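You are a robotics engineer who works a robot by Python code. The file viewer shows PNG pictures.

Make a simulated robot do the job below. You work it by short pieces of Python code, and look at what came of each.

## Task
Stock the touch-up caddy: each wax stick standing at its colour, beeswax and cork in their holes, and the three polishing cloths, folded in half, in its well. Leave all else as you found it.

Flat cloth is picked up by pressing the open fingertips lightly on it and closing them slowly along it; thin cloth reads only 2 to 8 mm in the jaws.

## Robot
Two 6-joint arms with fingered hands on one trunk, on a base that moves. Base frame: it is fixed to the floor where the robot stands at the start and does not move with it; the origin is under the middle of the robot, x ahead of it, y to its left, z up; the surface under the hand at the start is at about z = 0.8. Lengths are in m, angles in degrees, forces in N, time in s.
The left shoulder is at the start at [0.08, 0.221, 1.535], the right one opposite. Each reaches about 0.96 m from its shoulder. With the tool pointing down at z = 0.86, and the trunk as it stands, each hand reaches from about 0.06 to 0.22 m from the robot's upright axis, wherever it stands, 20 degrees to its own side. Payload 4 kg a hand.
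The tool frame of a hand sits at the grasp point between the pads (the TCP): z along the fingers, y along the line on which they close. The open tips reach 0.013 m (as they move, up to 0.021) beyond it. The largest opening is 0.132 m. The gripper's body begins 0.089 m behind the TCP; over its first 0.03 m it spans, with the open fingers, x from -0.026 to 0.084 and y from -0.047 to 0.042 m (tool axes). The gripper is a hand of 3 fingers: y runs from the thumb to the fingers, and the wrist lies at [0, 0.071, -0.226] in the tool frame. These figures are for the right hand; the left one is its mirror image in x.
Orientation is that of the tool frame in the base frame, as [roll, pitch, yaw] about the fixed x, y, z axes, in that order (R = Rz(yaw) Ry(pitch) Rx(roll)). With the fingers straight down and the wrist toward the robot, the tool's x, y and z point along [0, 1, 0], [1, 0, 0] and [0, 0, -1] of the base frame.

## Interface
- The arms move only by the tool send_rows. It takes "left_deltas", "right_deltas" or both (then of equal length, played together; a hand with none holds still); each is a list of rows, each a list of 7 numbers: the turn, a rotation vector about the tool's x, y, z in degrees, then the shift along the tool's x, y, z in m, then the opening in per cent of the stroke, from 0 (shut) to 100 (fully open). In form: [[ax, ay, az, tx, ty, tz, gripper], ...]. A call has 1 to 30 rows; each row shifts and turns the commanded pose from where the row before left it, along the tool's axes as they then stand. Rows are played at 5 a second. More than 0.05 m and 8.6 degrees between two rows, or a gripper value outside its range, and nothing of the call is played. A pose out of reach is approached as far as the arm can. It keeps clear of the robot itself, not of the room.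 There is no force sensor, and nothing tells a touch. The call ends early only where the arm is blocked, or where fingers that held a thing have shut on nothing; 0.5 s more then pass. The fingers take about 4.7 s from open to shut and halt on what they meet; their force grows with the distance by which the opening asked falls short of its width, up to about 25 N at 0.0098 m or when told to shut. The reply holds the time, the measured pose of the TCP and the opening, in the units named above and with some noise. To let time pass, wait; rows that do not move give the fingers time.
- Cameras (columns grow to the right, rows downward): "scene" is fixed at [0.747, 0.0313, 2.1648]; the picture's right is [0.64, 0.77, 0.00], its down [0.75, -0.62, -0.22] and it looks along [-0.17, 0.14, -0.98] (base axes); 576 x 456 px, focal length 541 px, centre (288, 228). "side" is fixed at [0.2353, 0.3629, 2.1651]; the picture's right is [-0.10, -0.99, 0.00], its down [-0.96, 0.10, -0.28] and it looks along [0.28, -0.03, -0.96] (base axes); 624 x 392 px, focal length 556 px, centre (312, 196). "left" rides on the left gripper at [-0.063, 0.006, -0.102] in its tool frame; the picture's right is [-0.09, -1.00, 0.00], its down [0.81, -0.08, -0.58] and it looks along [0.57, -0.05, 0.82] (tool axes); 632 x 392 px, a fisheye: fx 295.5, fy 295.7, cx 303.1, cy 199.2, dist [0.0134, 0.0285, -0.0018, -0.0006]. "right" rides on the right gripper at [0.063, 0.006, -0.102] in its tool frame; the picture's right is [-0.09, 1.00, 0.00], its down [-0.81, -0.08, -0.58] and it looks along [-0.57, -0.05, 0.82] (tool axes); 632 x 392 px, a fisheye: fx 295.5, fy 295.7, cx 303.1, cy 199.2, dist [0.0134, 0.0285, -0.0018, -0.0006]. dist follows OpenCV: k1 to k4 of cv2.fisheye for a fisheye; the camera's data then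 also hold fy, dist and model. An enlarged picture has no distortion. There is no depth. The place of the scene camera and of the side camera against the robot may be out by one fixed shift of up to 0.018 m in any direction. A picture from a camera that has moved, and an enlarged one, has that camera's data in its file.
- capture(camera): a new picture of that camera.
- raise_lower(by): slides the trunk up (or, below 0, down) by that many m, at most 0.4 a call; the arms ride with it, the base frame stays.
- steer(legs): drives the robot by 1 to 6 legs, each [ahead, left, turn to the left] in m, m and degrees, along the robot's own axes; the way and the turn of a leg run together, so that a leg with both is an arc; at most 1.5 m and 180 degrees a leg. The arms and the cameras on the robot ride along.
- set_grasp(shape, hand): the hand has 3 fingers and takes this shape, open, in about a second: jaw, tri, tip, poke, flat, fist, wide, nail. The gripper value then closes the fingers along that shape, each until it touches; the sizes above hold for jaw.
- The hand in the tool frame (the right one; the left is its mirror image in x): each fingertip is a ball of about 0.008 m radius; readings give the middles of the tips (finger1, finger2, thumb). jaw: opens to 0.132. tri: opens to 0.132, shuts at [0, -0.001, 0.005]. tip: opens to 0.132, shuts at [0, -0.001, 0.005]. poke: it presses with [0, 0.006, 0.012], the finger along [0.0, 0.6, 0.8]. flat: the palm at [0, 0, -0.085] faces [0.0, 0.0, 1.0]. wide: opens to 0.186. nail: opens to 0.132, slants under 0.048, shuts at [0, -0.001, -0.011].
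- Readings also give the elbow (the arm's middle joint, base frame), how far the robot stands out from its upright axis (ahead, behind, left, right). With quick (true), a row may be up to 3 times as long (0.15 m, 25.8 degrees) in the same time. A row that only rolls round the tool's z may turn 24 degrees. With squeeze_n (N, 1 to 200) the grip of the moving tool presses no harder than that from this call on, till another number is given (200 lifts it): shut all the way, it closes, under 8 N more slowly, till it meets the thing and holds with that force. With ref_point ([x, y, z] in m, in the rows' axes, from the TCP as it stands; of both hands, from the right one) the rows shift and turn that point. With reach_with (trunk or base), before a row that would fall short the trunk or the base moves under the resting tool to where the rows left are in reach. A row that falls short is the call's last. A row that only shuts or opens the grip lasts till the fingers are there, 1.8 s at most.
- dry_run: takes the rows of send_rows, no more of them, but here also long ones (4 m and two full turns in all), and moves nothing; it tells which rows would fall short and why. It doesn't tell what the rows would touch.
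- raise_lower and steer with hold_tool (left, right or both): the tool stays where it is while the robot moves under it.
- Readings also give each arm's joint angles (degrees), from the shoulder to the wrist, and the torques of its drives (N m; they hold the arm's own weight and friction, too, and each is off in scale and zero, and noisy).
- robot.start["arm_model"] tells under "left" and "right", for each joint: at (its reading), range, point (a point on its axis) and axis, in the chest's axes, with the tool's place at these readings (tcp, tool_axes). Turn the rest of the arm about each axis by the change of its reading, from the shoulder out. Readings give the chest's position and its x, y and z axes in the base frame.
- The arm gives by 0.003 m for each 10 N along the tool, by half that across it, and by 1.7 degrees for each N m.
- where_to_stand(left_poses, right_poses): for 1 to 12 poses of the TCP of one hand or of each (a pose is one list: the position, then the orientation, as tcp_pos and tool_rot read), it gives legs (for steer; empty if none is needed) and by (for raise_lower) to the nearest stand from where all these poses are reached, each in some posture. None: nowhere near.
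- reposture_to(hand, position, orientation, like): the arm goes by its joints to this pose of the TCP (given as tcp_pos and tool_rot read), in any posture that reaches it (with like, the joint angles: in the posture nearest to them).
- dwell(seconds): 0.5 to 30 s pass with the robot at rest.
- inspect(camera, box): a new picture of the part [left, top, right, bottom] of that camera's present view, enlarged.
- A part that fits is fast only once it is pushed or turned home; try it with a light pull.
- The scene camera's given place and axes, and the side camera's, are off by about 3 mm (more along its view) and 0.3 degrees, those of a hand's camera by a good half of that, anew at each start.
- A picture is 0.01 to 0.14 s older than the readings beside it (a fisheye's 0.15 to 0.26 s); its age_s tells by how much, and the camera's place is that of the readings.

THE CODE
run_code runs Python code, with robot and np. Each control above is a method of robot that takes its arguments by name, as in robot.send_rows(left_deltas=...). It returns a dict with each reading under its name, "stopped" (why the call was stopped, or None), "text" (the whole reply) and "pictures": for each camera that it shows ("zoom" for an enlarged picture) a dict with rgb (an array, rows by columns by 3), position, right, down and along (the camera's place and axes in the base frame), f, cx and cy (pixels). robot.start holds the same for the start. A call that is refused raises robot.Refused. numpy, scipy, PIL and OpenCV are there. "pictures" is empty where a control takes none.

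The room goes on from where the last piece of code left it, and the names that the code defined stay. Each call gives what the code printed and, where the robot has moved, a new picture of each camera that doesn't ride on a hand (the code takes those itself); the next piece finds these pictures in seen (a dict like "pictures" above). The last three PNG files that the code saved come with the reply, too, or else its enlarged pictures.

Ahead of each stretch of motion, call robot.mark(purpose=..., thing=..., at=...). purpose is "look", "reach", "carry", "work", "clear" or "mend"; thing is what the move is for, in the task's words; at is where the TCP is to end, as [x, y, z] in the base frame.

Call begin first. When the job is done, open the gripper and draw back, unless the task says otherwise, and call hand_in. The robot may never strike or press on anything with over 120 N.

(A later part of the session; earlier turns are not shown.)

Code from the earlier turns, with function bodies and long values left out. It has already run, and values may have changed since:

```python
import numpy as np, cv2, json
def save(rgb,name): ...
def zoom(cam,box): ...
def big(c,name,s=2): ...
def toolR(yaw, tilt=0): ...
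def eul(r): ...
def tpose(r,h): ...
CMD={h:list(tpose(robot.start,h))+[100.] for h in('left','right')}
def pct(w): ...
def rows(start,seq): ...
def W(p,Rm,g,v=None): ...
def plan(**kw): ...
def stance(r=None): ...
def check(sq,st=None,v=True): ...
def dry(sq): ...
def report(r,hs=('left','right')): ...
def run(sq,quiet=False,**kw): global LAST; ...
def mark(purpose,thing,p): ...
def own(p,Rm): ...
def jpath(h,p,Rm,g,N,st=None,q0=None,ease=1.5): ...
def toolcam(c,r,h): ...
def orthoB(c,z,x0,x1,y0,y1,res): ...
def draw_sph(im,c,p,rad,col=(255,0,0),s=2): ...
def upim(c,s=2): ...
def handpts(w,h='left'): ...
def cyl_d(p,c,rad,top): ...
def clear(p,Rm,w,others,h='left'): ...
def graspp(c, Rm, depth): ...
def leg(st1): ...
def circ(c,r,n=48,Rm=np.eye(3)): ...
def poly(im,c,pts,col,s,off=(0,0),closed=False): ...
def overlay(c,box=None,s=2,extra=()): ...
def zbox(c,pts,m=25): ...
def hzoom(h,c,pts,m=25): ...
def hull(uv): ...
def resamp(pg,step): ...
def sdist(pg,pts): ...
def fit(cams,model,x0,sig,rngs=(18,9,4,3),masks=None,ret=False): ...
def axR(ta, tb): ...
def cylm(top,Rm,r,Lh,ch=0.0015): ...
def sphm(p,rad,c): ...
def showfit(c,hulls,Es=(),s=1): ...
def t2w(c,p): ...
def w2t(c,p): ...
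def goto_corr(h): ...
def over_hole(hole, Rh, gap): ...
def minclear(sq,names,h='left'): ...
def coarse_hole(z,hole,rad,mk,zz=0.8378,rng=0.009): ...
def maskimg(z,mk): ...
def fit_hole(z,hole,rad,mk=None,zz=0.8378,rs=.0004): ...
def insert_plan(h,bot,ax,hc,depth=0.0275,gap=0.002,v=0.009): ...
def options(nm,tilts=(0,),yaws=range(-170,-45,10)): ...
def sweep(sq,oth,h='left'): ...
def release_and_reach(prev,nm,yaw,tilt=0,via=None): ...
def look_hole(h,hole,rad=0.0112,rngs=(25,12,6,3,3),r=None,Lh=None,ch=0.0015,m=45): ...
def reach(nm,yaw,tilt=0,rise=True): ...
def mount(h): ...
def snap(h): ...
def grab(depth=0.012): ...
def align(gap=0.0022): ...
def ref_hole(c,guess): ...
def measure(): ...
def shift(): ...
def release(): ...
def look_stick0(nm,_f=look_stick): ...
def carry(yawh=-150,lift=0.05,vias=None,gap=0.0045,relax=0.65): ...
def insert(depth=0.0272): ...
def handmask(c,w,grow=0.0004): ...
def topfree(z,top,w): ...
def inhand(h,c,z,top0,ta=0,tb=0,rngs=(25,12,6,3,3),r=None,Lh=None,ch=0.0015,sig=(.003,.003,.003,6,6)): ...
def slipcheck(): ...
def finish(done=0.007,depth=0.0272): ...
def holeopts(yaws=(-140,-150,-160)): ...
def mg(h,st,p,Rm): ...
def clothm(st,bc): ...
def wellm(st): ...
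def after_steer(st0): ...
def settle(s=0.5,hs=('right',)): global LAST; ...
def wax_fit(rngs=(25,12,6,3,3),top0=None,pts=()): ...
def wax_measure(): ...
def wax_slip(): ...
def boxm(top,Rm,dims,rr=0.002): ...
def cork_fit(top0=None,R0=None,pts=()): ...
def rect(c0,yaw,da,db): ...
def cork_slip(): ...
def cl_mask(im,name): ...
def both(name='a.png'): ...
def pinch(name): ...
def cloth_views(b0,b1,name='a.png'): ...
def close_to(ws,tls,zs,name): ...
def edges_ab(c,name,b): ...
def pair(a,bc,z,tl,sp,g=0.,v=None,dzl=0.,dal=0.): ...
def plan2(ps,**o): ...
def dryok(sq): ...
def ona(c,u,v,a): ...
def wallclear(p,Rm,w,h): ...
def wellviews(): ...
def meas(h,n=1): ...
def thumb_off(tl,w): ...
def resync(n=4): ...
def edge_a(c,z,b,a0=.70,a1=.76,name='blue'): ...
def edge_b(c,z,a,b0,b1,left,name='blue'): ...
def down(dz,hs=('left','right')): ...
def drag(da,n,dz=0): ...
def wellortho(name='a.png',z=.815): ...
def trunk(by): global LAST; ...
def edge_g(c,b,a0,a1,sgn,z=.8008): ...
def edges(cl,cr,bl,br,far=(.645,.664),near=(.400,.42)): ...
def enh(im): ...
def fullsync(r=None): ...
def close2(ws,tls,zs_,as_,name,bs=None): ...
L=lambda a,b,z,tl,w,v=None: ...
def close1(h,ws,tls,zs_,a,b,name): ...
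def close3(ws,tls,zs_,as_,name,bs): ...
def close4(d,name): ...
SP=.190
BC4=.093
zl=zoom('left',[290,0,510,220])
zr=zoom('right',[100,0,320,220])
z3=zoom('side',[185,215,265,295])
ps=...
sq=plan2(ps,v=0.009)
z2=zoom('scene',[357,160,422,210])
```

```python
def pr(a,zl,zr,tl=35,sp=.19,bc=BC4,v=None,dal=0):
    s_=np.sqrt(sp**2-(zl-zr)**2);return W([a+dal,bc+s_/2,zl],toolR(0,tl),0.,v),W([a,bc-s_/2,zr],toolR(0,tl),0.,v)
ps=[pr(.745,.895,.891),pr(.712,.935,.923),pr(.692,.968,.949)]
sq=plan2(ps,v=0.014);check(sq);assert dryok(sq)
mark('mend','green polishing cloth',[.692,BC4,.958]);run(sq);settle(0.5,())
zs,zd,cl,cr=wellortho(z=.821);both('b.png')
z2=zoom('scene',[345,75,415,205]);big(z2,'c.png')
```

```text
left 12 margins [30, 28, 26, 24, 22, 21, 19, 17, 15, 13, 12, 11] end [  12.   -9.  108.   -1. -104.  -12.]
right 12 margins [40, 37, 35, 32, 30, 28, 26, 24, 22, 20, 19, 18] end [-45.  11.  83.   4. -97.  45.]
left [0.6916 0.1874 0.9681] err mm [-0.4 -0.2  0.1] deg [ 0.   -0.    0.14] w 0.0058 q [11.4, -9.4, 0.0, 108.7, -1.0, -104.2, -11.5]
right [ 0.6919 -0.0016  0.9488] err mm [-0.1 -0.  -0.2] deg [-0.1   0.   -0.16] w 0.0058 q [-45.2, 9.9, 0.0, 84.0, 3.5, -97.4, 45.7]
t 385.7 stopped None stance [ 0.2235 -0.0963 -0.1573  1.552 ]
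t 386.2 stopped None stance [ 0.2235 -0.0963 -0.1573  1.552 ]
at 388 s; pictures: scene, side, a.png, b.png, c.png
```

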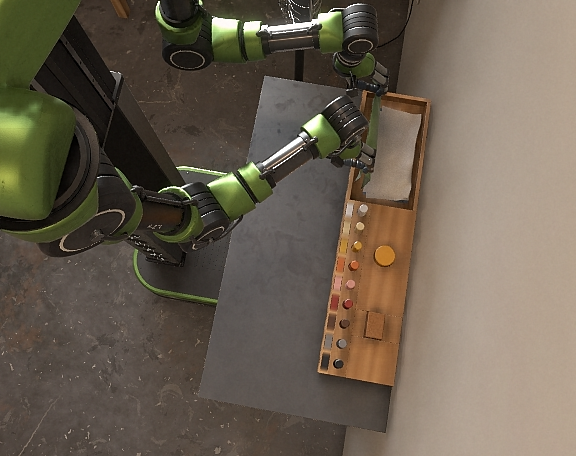

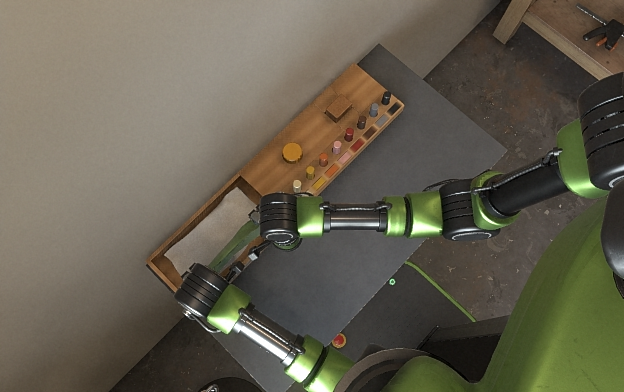

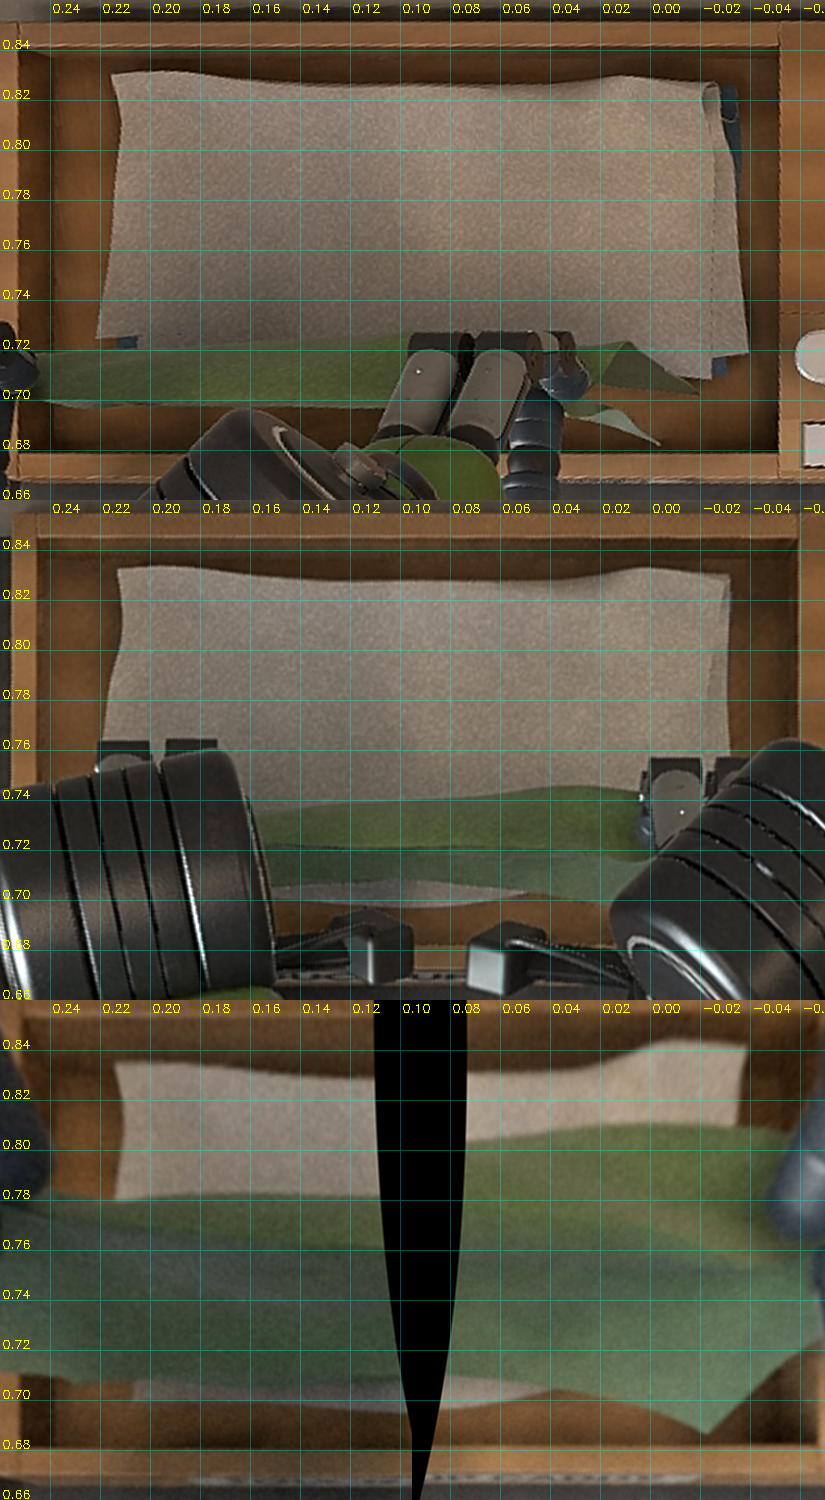

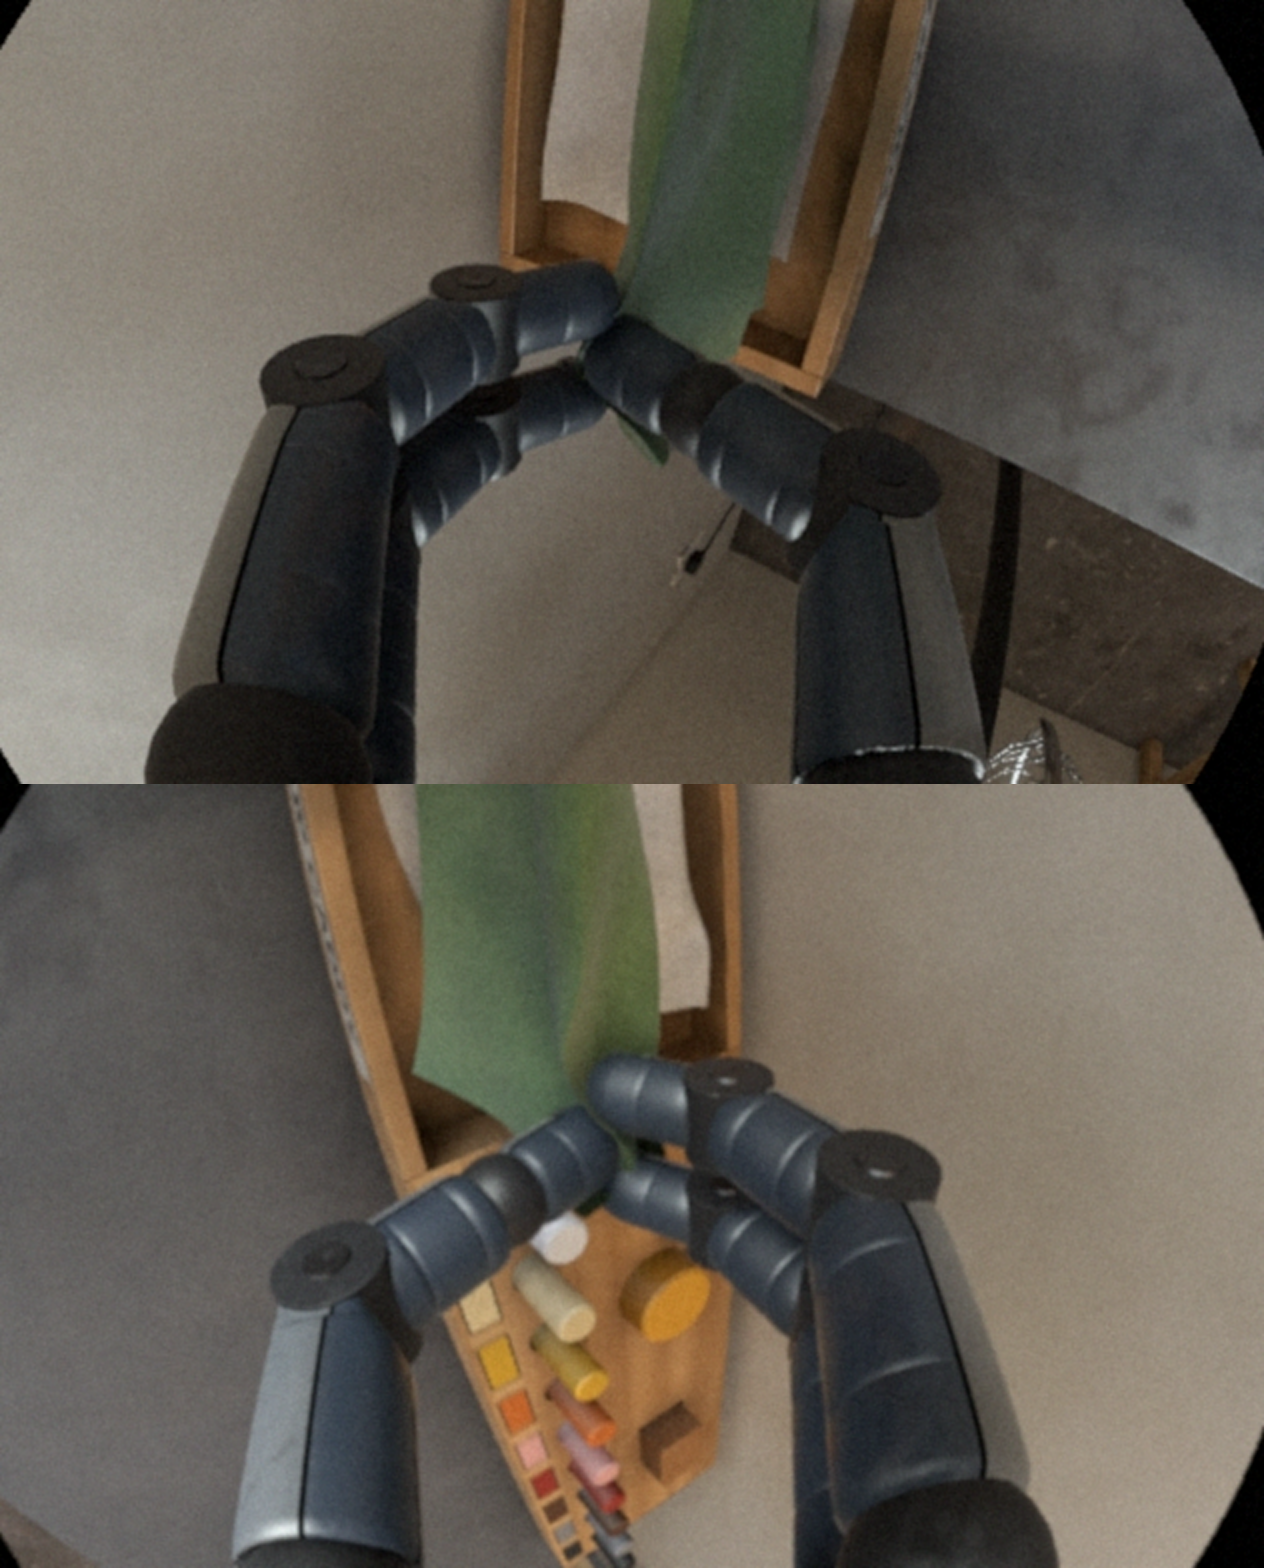

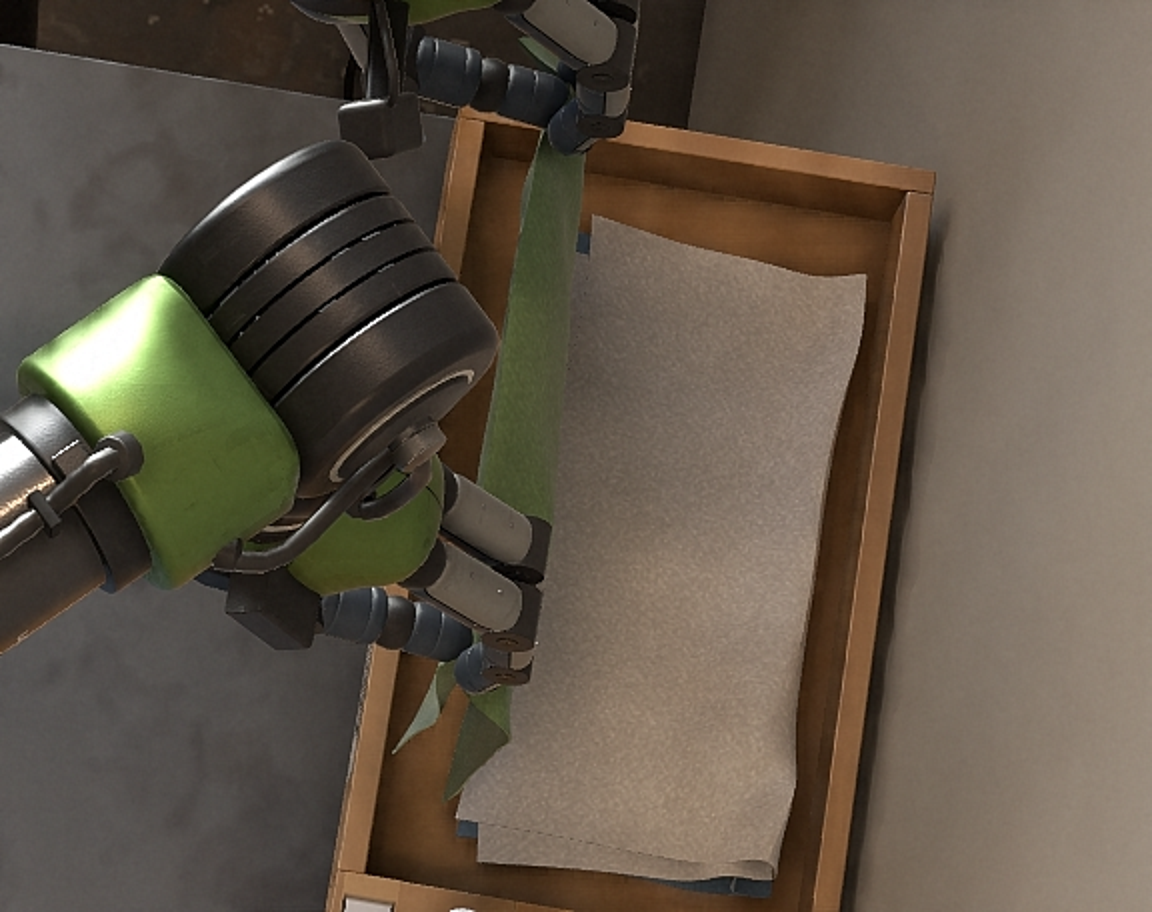

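```python
ps=[pr(.693,.962,.943),pr(.703,.951,.932),pr(.712,.938,.920)]
sq=plan2(ps,v=0.006);check(sq);assert dryok(sq)
mark('carry','green polishing cloth',[.712,BC4,.929]);run(sq);settle(0.5,())
zs,zd,cl,cr=wellortho(z=.817)
zl=zoom('left',[290,0,510,220]);zr=zoom('right',[100,0,320,220]);save(np.hstack([zl['rgb'],zr['rgb']]).astype(np.uint8),'b.png')
z2=zoom('scene',[345,75,415,205]);big(z2,'c.png')
```

```text
left 8 margins [11, 12, 13, 13, 14, 15, 16, 16] end [ 11.  -6. 100.  -1. -99. -11.]
right 8 margins [18, 19, 20, 21, 22, 22, 23, 24] end [-43.  14.  74.   3. -91.  43.]
left [0.7114 0.1877 0.9382] err mm [-0.6  0.1  0.2] deg [-0.1  -0.    0.04] w 0.0058 q [10.8, -6.5, 0.0, 101.1, -0.9, -99.4, -10.8]
right [ 0.7124 -0.0019  0.92  ] err mm [ 0.4 -0.3 -0. ] deg [-0.1   0.   -0.16] w 0.0058 q [-43.4, 12.7, 0.0, 75.6, 3.3, -91.8, 43.6]
t 392.6 stopped None stance [ 0.2235 -0.0963 -0.1573  1.552 ]
t 393.2 stopped None stance [ 0.2235 -0.0963 -0.1573  1.552 ]
at 395 s; pictures: scene, side, a.png, b.png, c.png
```

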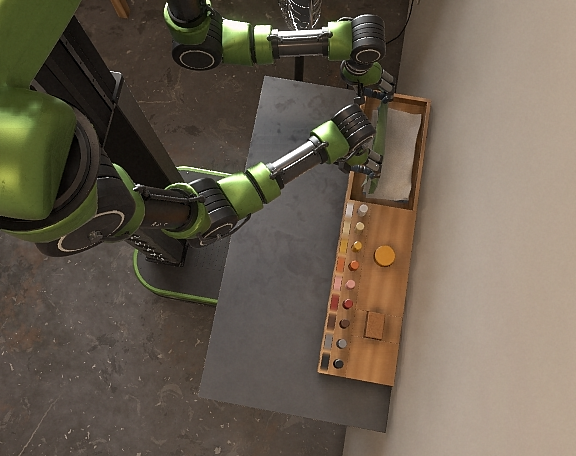

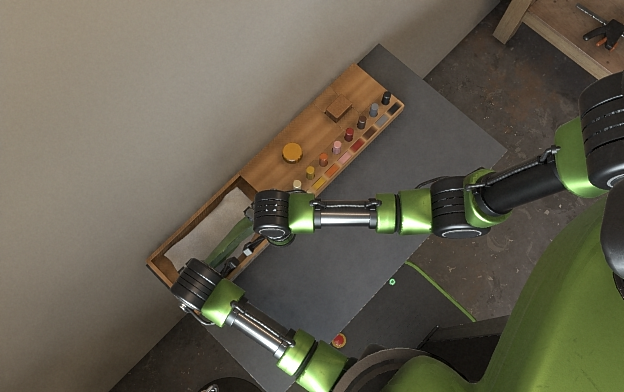

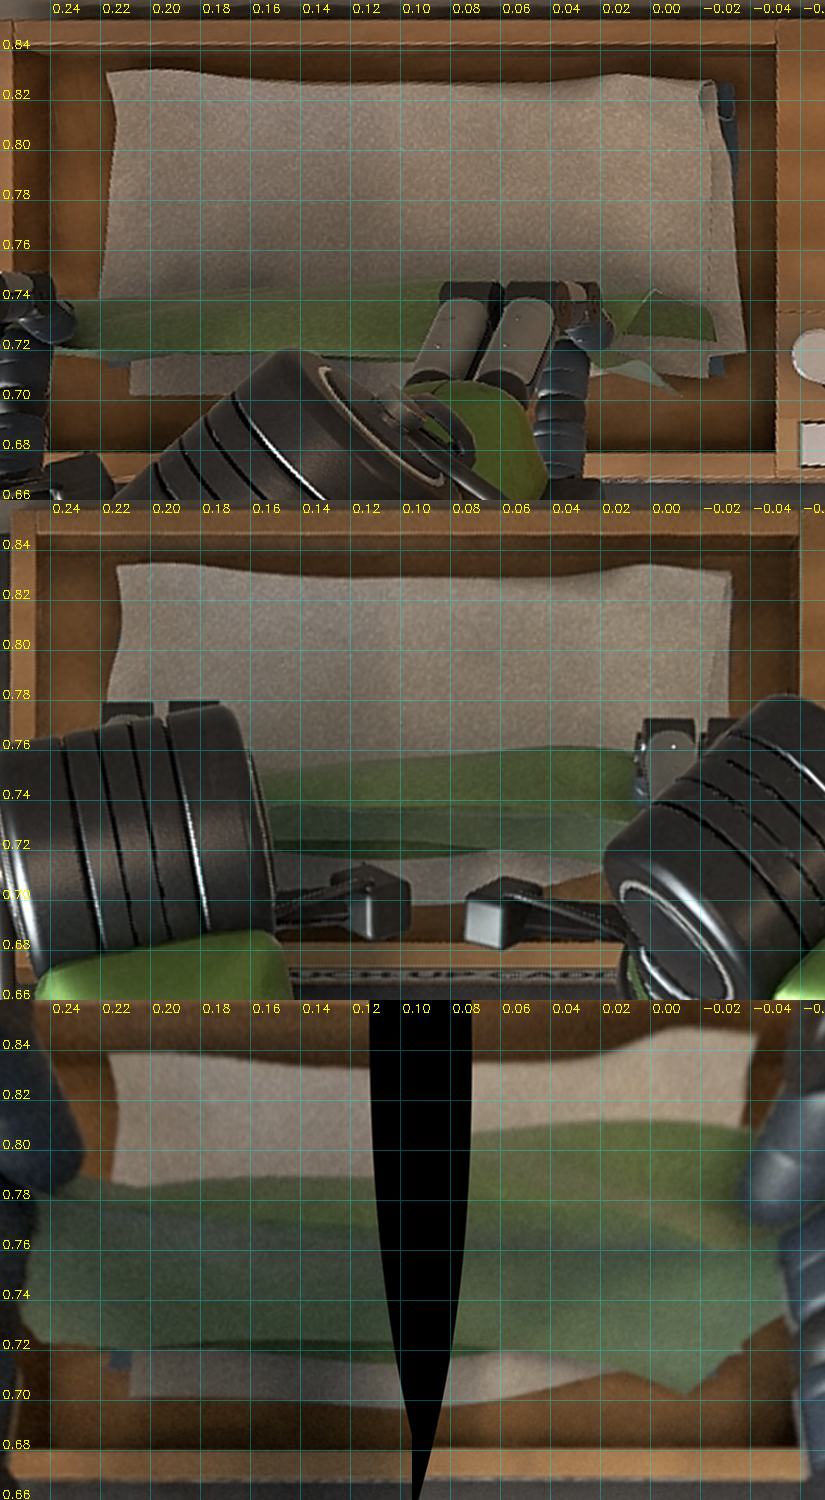

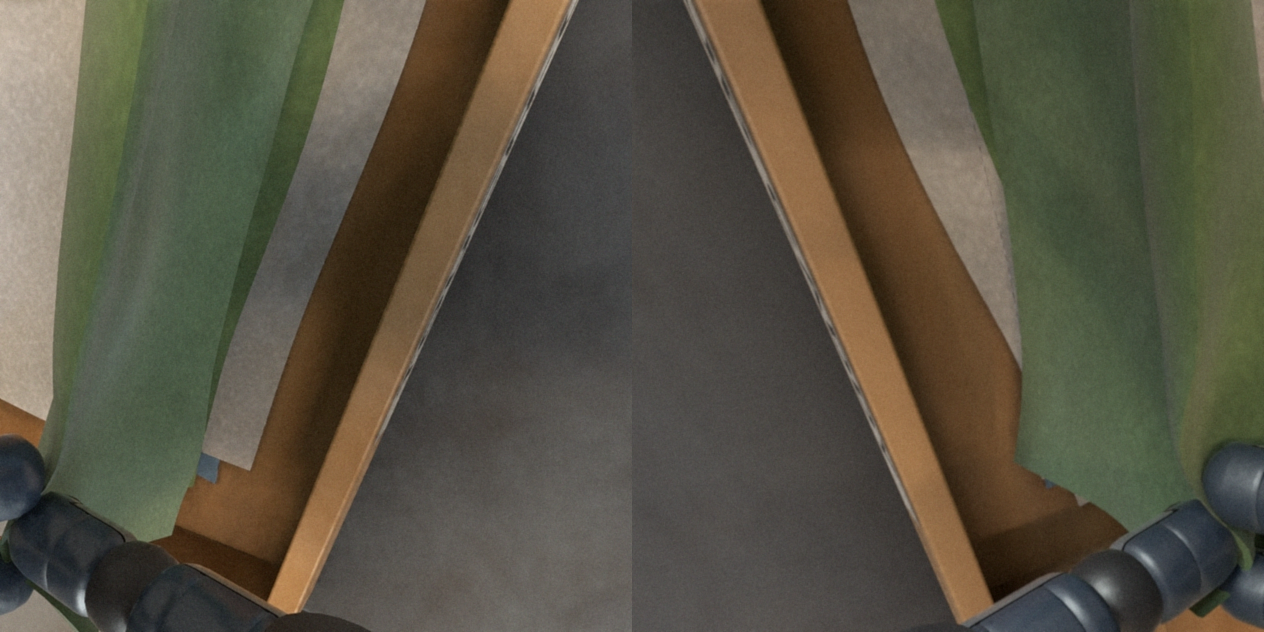

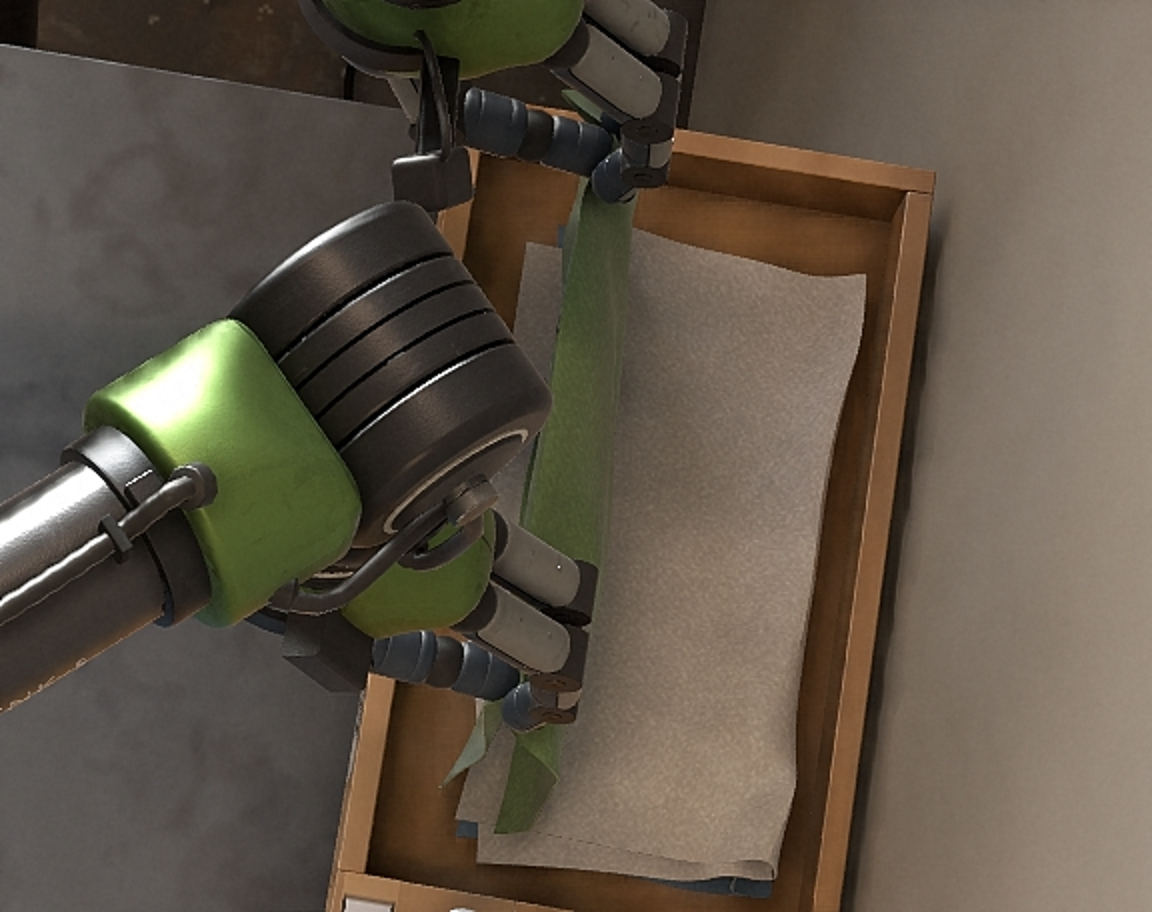

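```python
ps=[pr(.698,.926,.923),pr(.697,.917,.916),pr(.705,.909,.909),pr(.724,.896,.896),pr(.750,.877,.877),pr(.773,.857,.857)]
sq=plan2(ps,v=0.009);check(sq);assert dryok(sq);print([wallclear(p,R_,0.008,'left')[0] for p,R_,g in sq['left']])
mark('carry','green polishing cloth',[.773,BC4,.857]);run(sq);settle(0.5,())
zs,zd,cl,cr=wellortho(z=.821);both('b.png')
z2=zoom('scene',[357,160,422,210]);big(z2,'c.png')
```

```text
left 16 margins [16, 17, 18, 19, 20, 21, 22, 23, 24, 25, 26, 27, 28, 29, 30, 31] end [  9.   6.  73.  -1. -84.  -9.]
right 16 margins [23, 23, 23, 24, 26, 27, 28, 29, 30, 32, 33, 35, 36, 38, 40, 41] end [-38.  27.  43.   3. -74.  37.]
[82, 76, 69, 60, 55, 51, 47, 43, 39, 35, 31, 28, 26, 26, 28, 29]
left [0.7722 0.1877 0.8568] err mm [-0.8 -0.3 -0.2] deg [-0.1  -0.1   0.04] w 0.0058 q [9.2, 4.7, 0.0, 75.0, -0.8, -84.5, -9.0]
right [ 0.773  -0.0018  0.8571] err mm [0.  0.2 0.1] deg [-0.1   0.   -0.06] w 0.0058 q [-38.7, 25.1, 0.0, 46.4, 3.1, -75.3, 37.9]
t 400.6 stopped None stance [ 0.2235 -0.0963 -0.1573  1.552 ]
t 401.1 stopped None stance [ 0.2235 -0.0963 -0.1573  1.552 ]
at 401 s; pictures: scene, side, a.png, b.png, c.png
```

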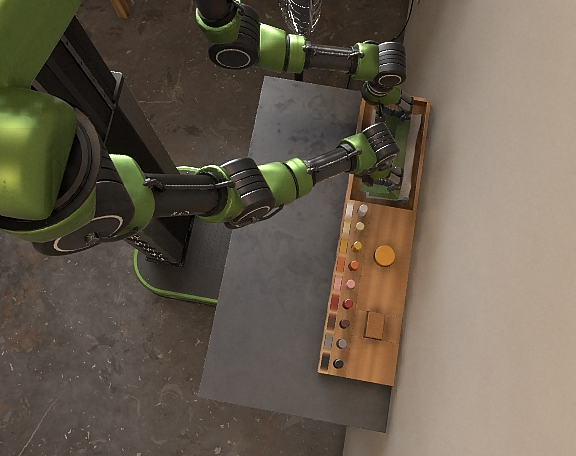

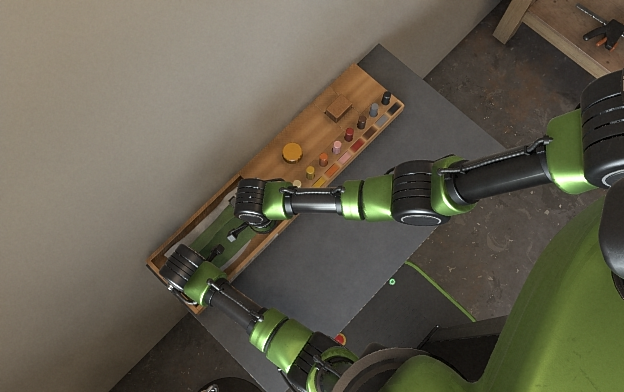

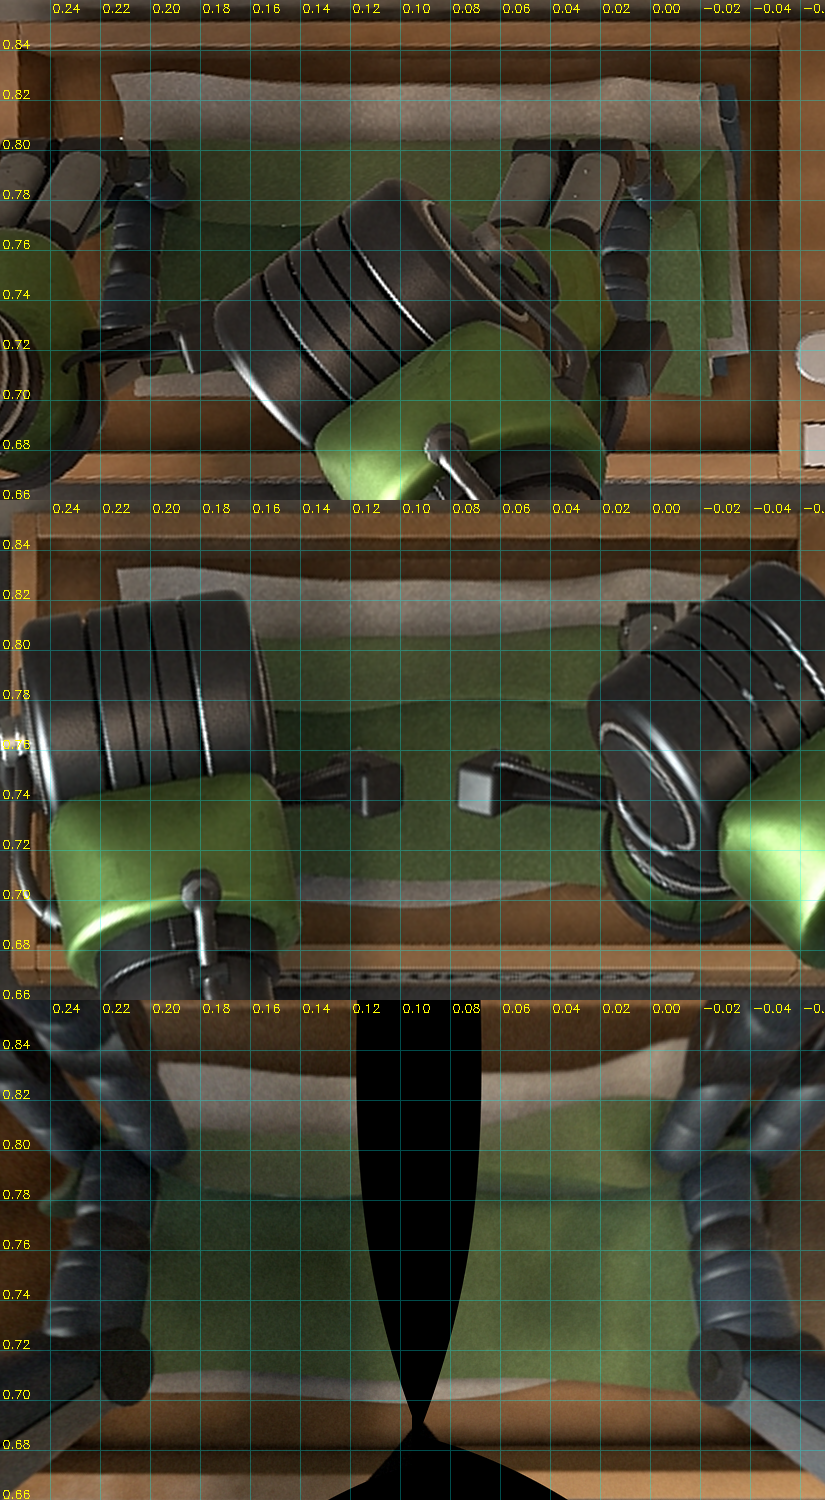

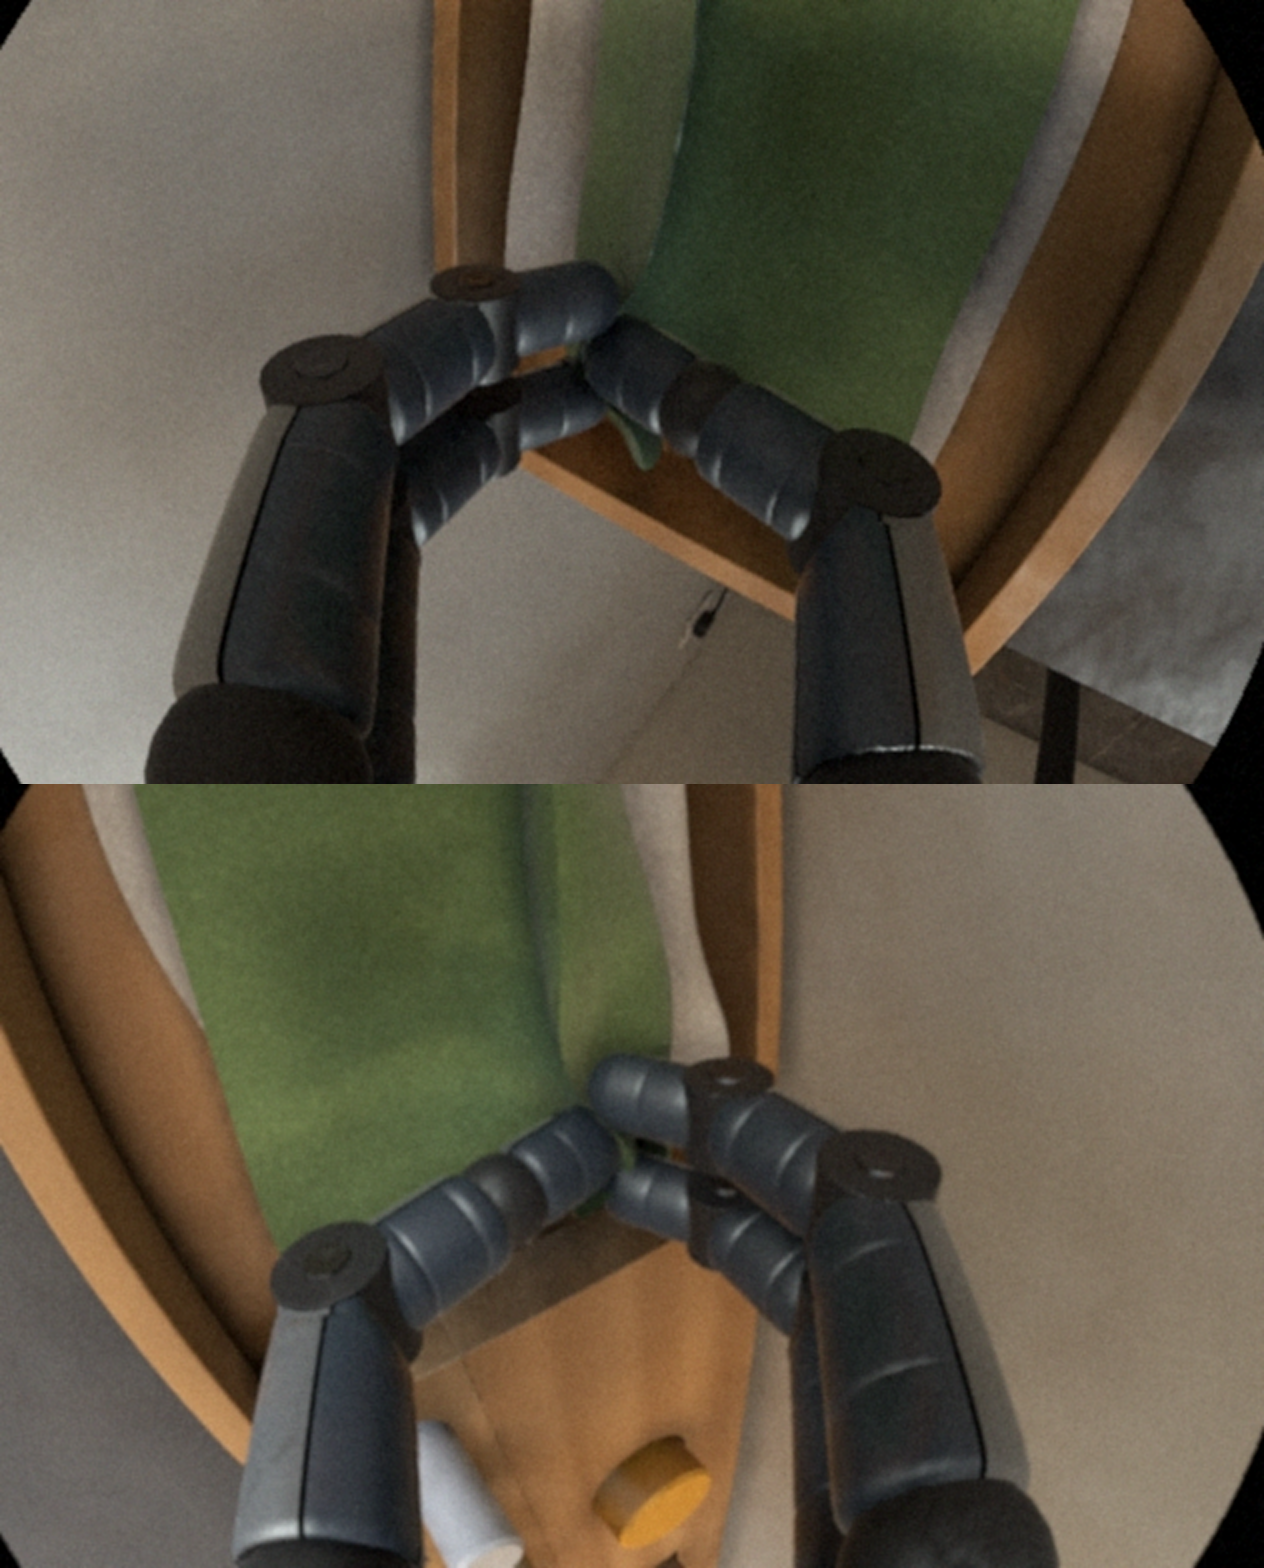

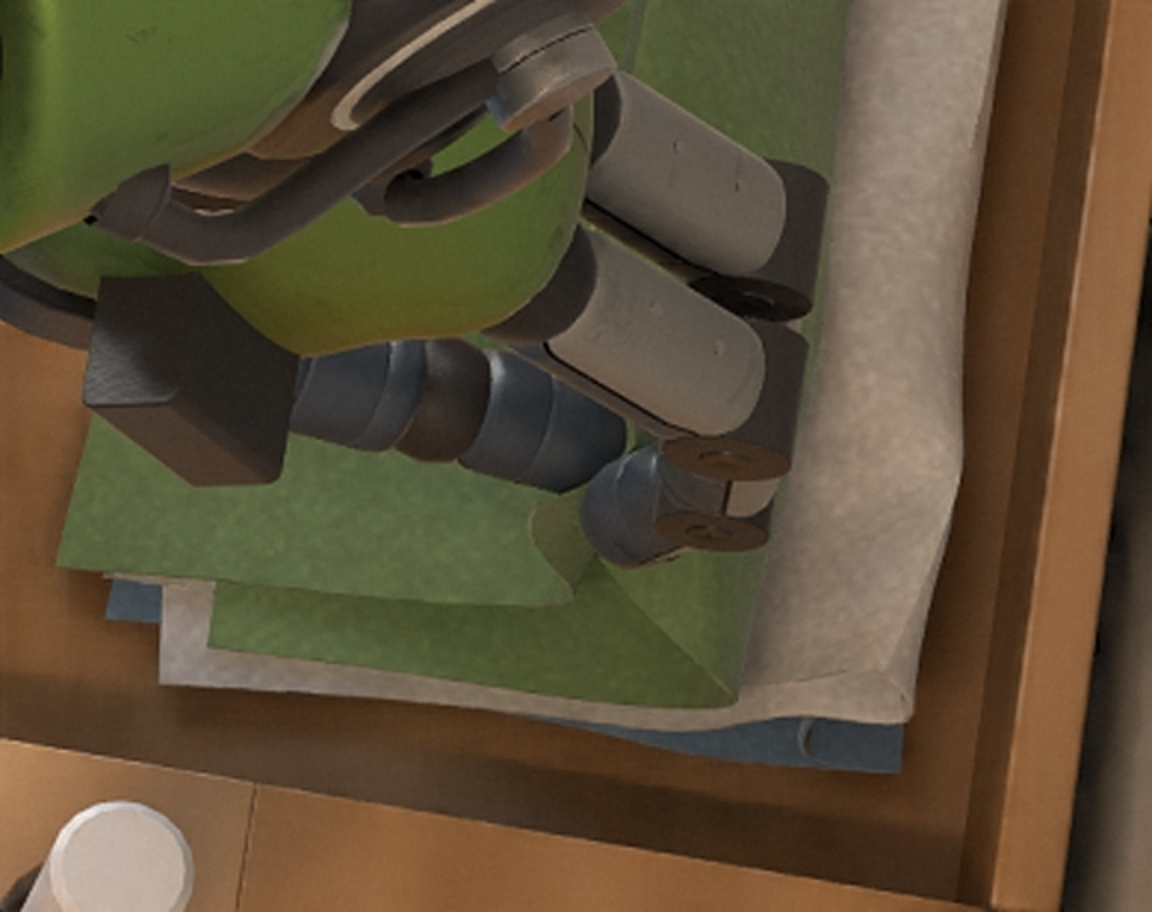

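```python
ps=[pr(.785,.856,.857,dal=-.008)]
sq=plan2(ps,v=0.005);check(sq);assert dryok(sq)
mark('carry','green polishing cloth',[.781,BC4,.857]);run(sq)
g=pct(.024)
sq=plan(**{h:[W(CMD[h][0],CMD[h][1],g)] for h in CMD},ease=0.5);assert dryok(sq)
mark('clear','green polishing cloth',[.781,BC4,.89]);run(sq);trunk(0.033)
settle(0.5,('left','right'));zs,zd,cl,cr=wellortho(z=.823);both('b.png')
z2=zoom('scene',[357,160,422,210]);big(z2,'c.png')
```

```text
left 4 margins [31, 31, 31, 31] end [  9.   7.  72.  -1. -84.  -9.]
right 4 margins [41, 39, 37, 37] end [-38.  29.  39.   3. -72.  36.]
left [0.7772 0.1879 0.8558] err mm [ 0.2 -0.1 -0.2] deg [-0.1  -0.1   0.04] w 0.0058 q [9.1, 5.6, 0.0, 73.9, -0.8, -84.2, -8.9]
right [ 0.7847 -0.0017  0.8565] err mm [-0.3  0.3 -0.5] deg [-0.1   0.   -0.06] w 0.0058 q [-37.9, 27.5, 0.0, 42.3, 3.1, -73.7, 37.0]
t 402.2 stopped None stance [ 0.2235 -0.0963 -0.1573  1.552 ]
left [0.7769 0.1878 0.8558] err mm [-0.1 -0.2 -0.2] deg [-0.1  -0.1   0.04] w 0.0231 q [9.1, 5.5, 0.0, 73.9, -0.8, -84.2, -8.9]
right [ 0.785  -0.0018  0.8565] err mm [ 0.   0.2 -0.5] deg [-0.1   0.   -0.06] w 0.0235 q [-37.9, 27.6, 0.0, 42.1, 3.1, -73.6, 37.0]
t 404.4 stopped None stance [ 0.2235 -0.0963 -0.1573  1.552 ]
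trunk 0.0324 None
left [0.7771 0.1878 0.8888] err mm [ 0.1 -0.2  0.4] deg [ 0.   -0.1   0.14] w 0.0235 q [9.1, 5.5, 0.0, 74.0, -0.8, -84.3, -8.9]
right [ 0.7848 -0.0022  0.8898] err mm [-0.2 -0.2  0.4] deg [-0.1   0.   -0.06] w 0.0238 q [-37.9, 27.4, 0.0, 42.6, 3.1, -73.9, 37.0]
t 405.9 stopped None stance [ 0.2235 -0.0963 -0.1573  1.5844]
at 406 s; pictures: scene, side, a.png, b.png, c.png
```

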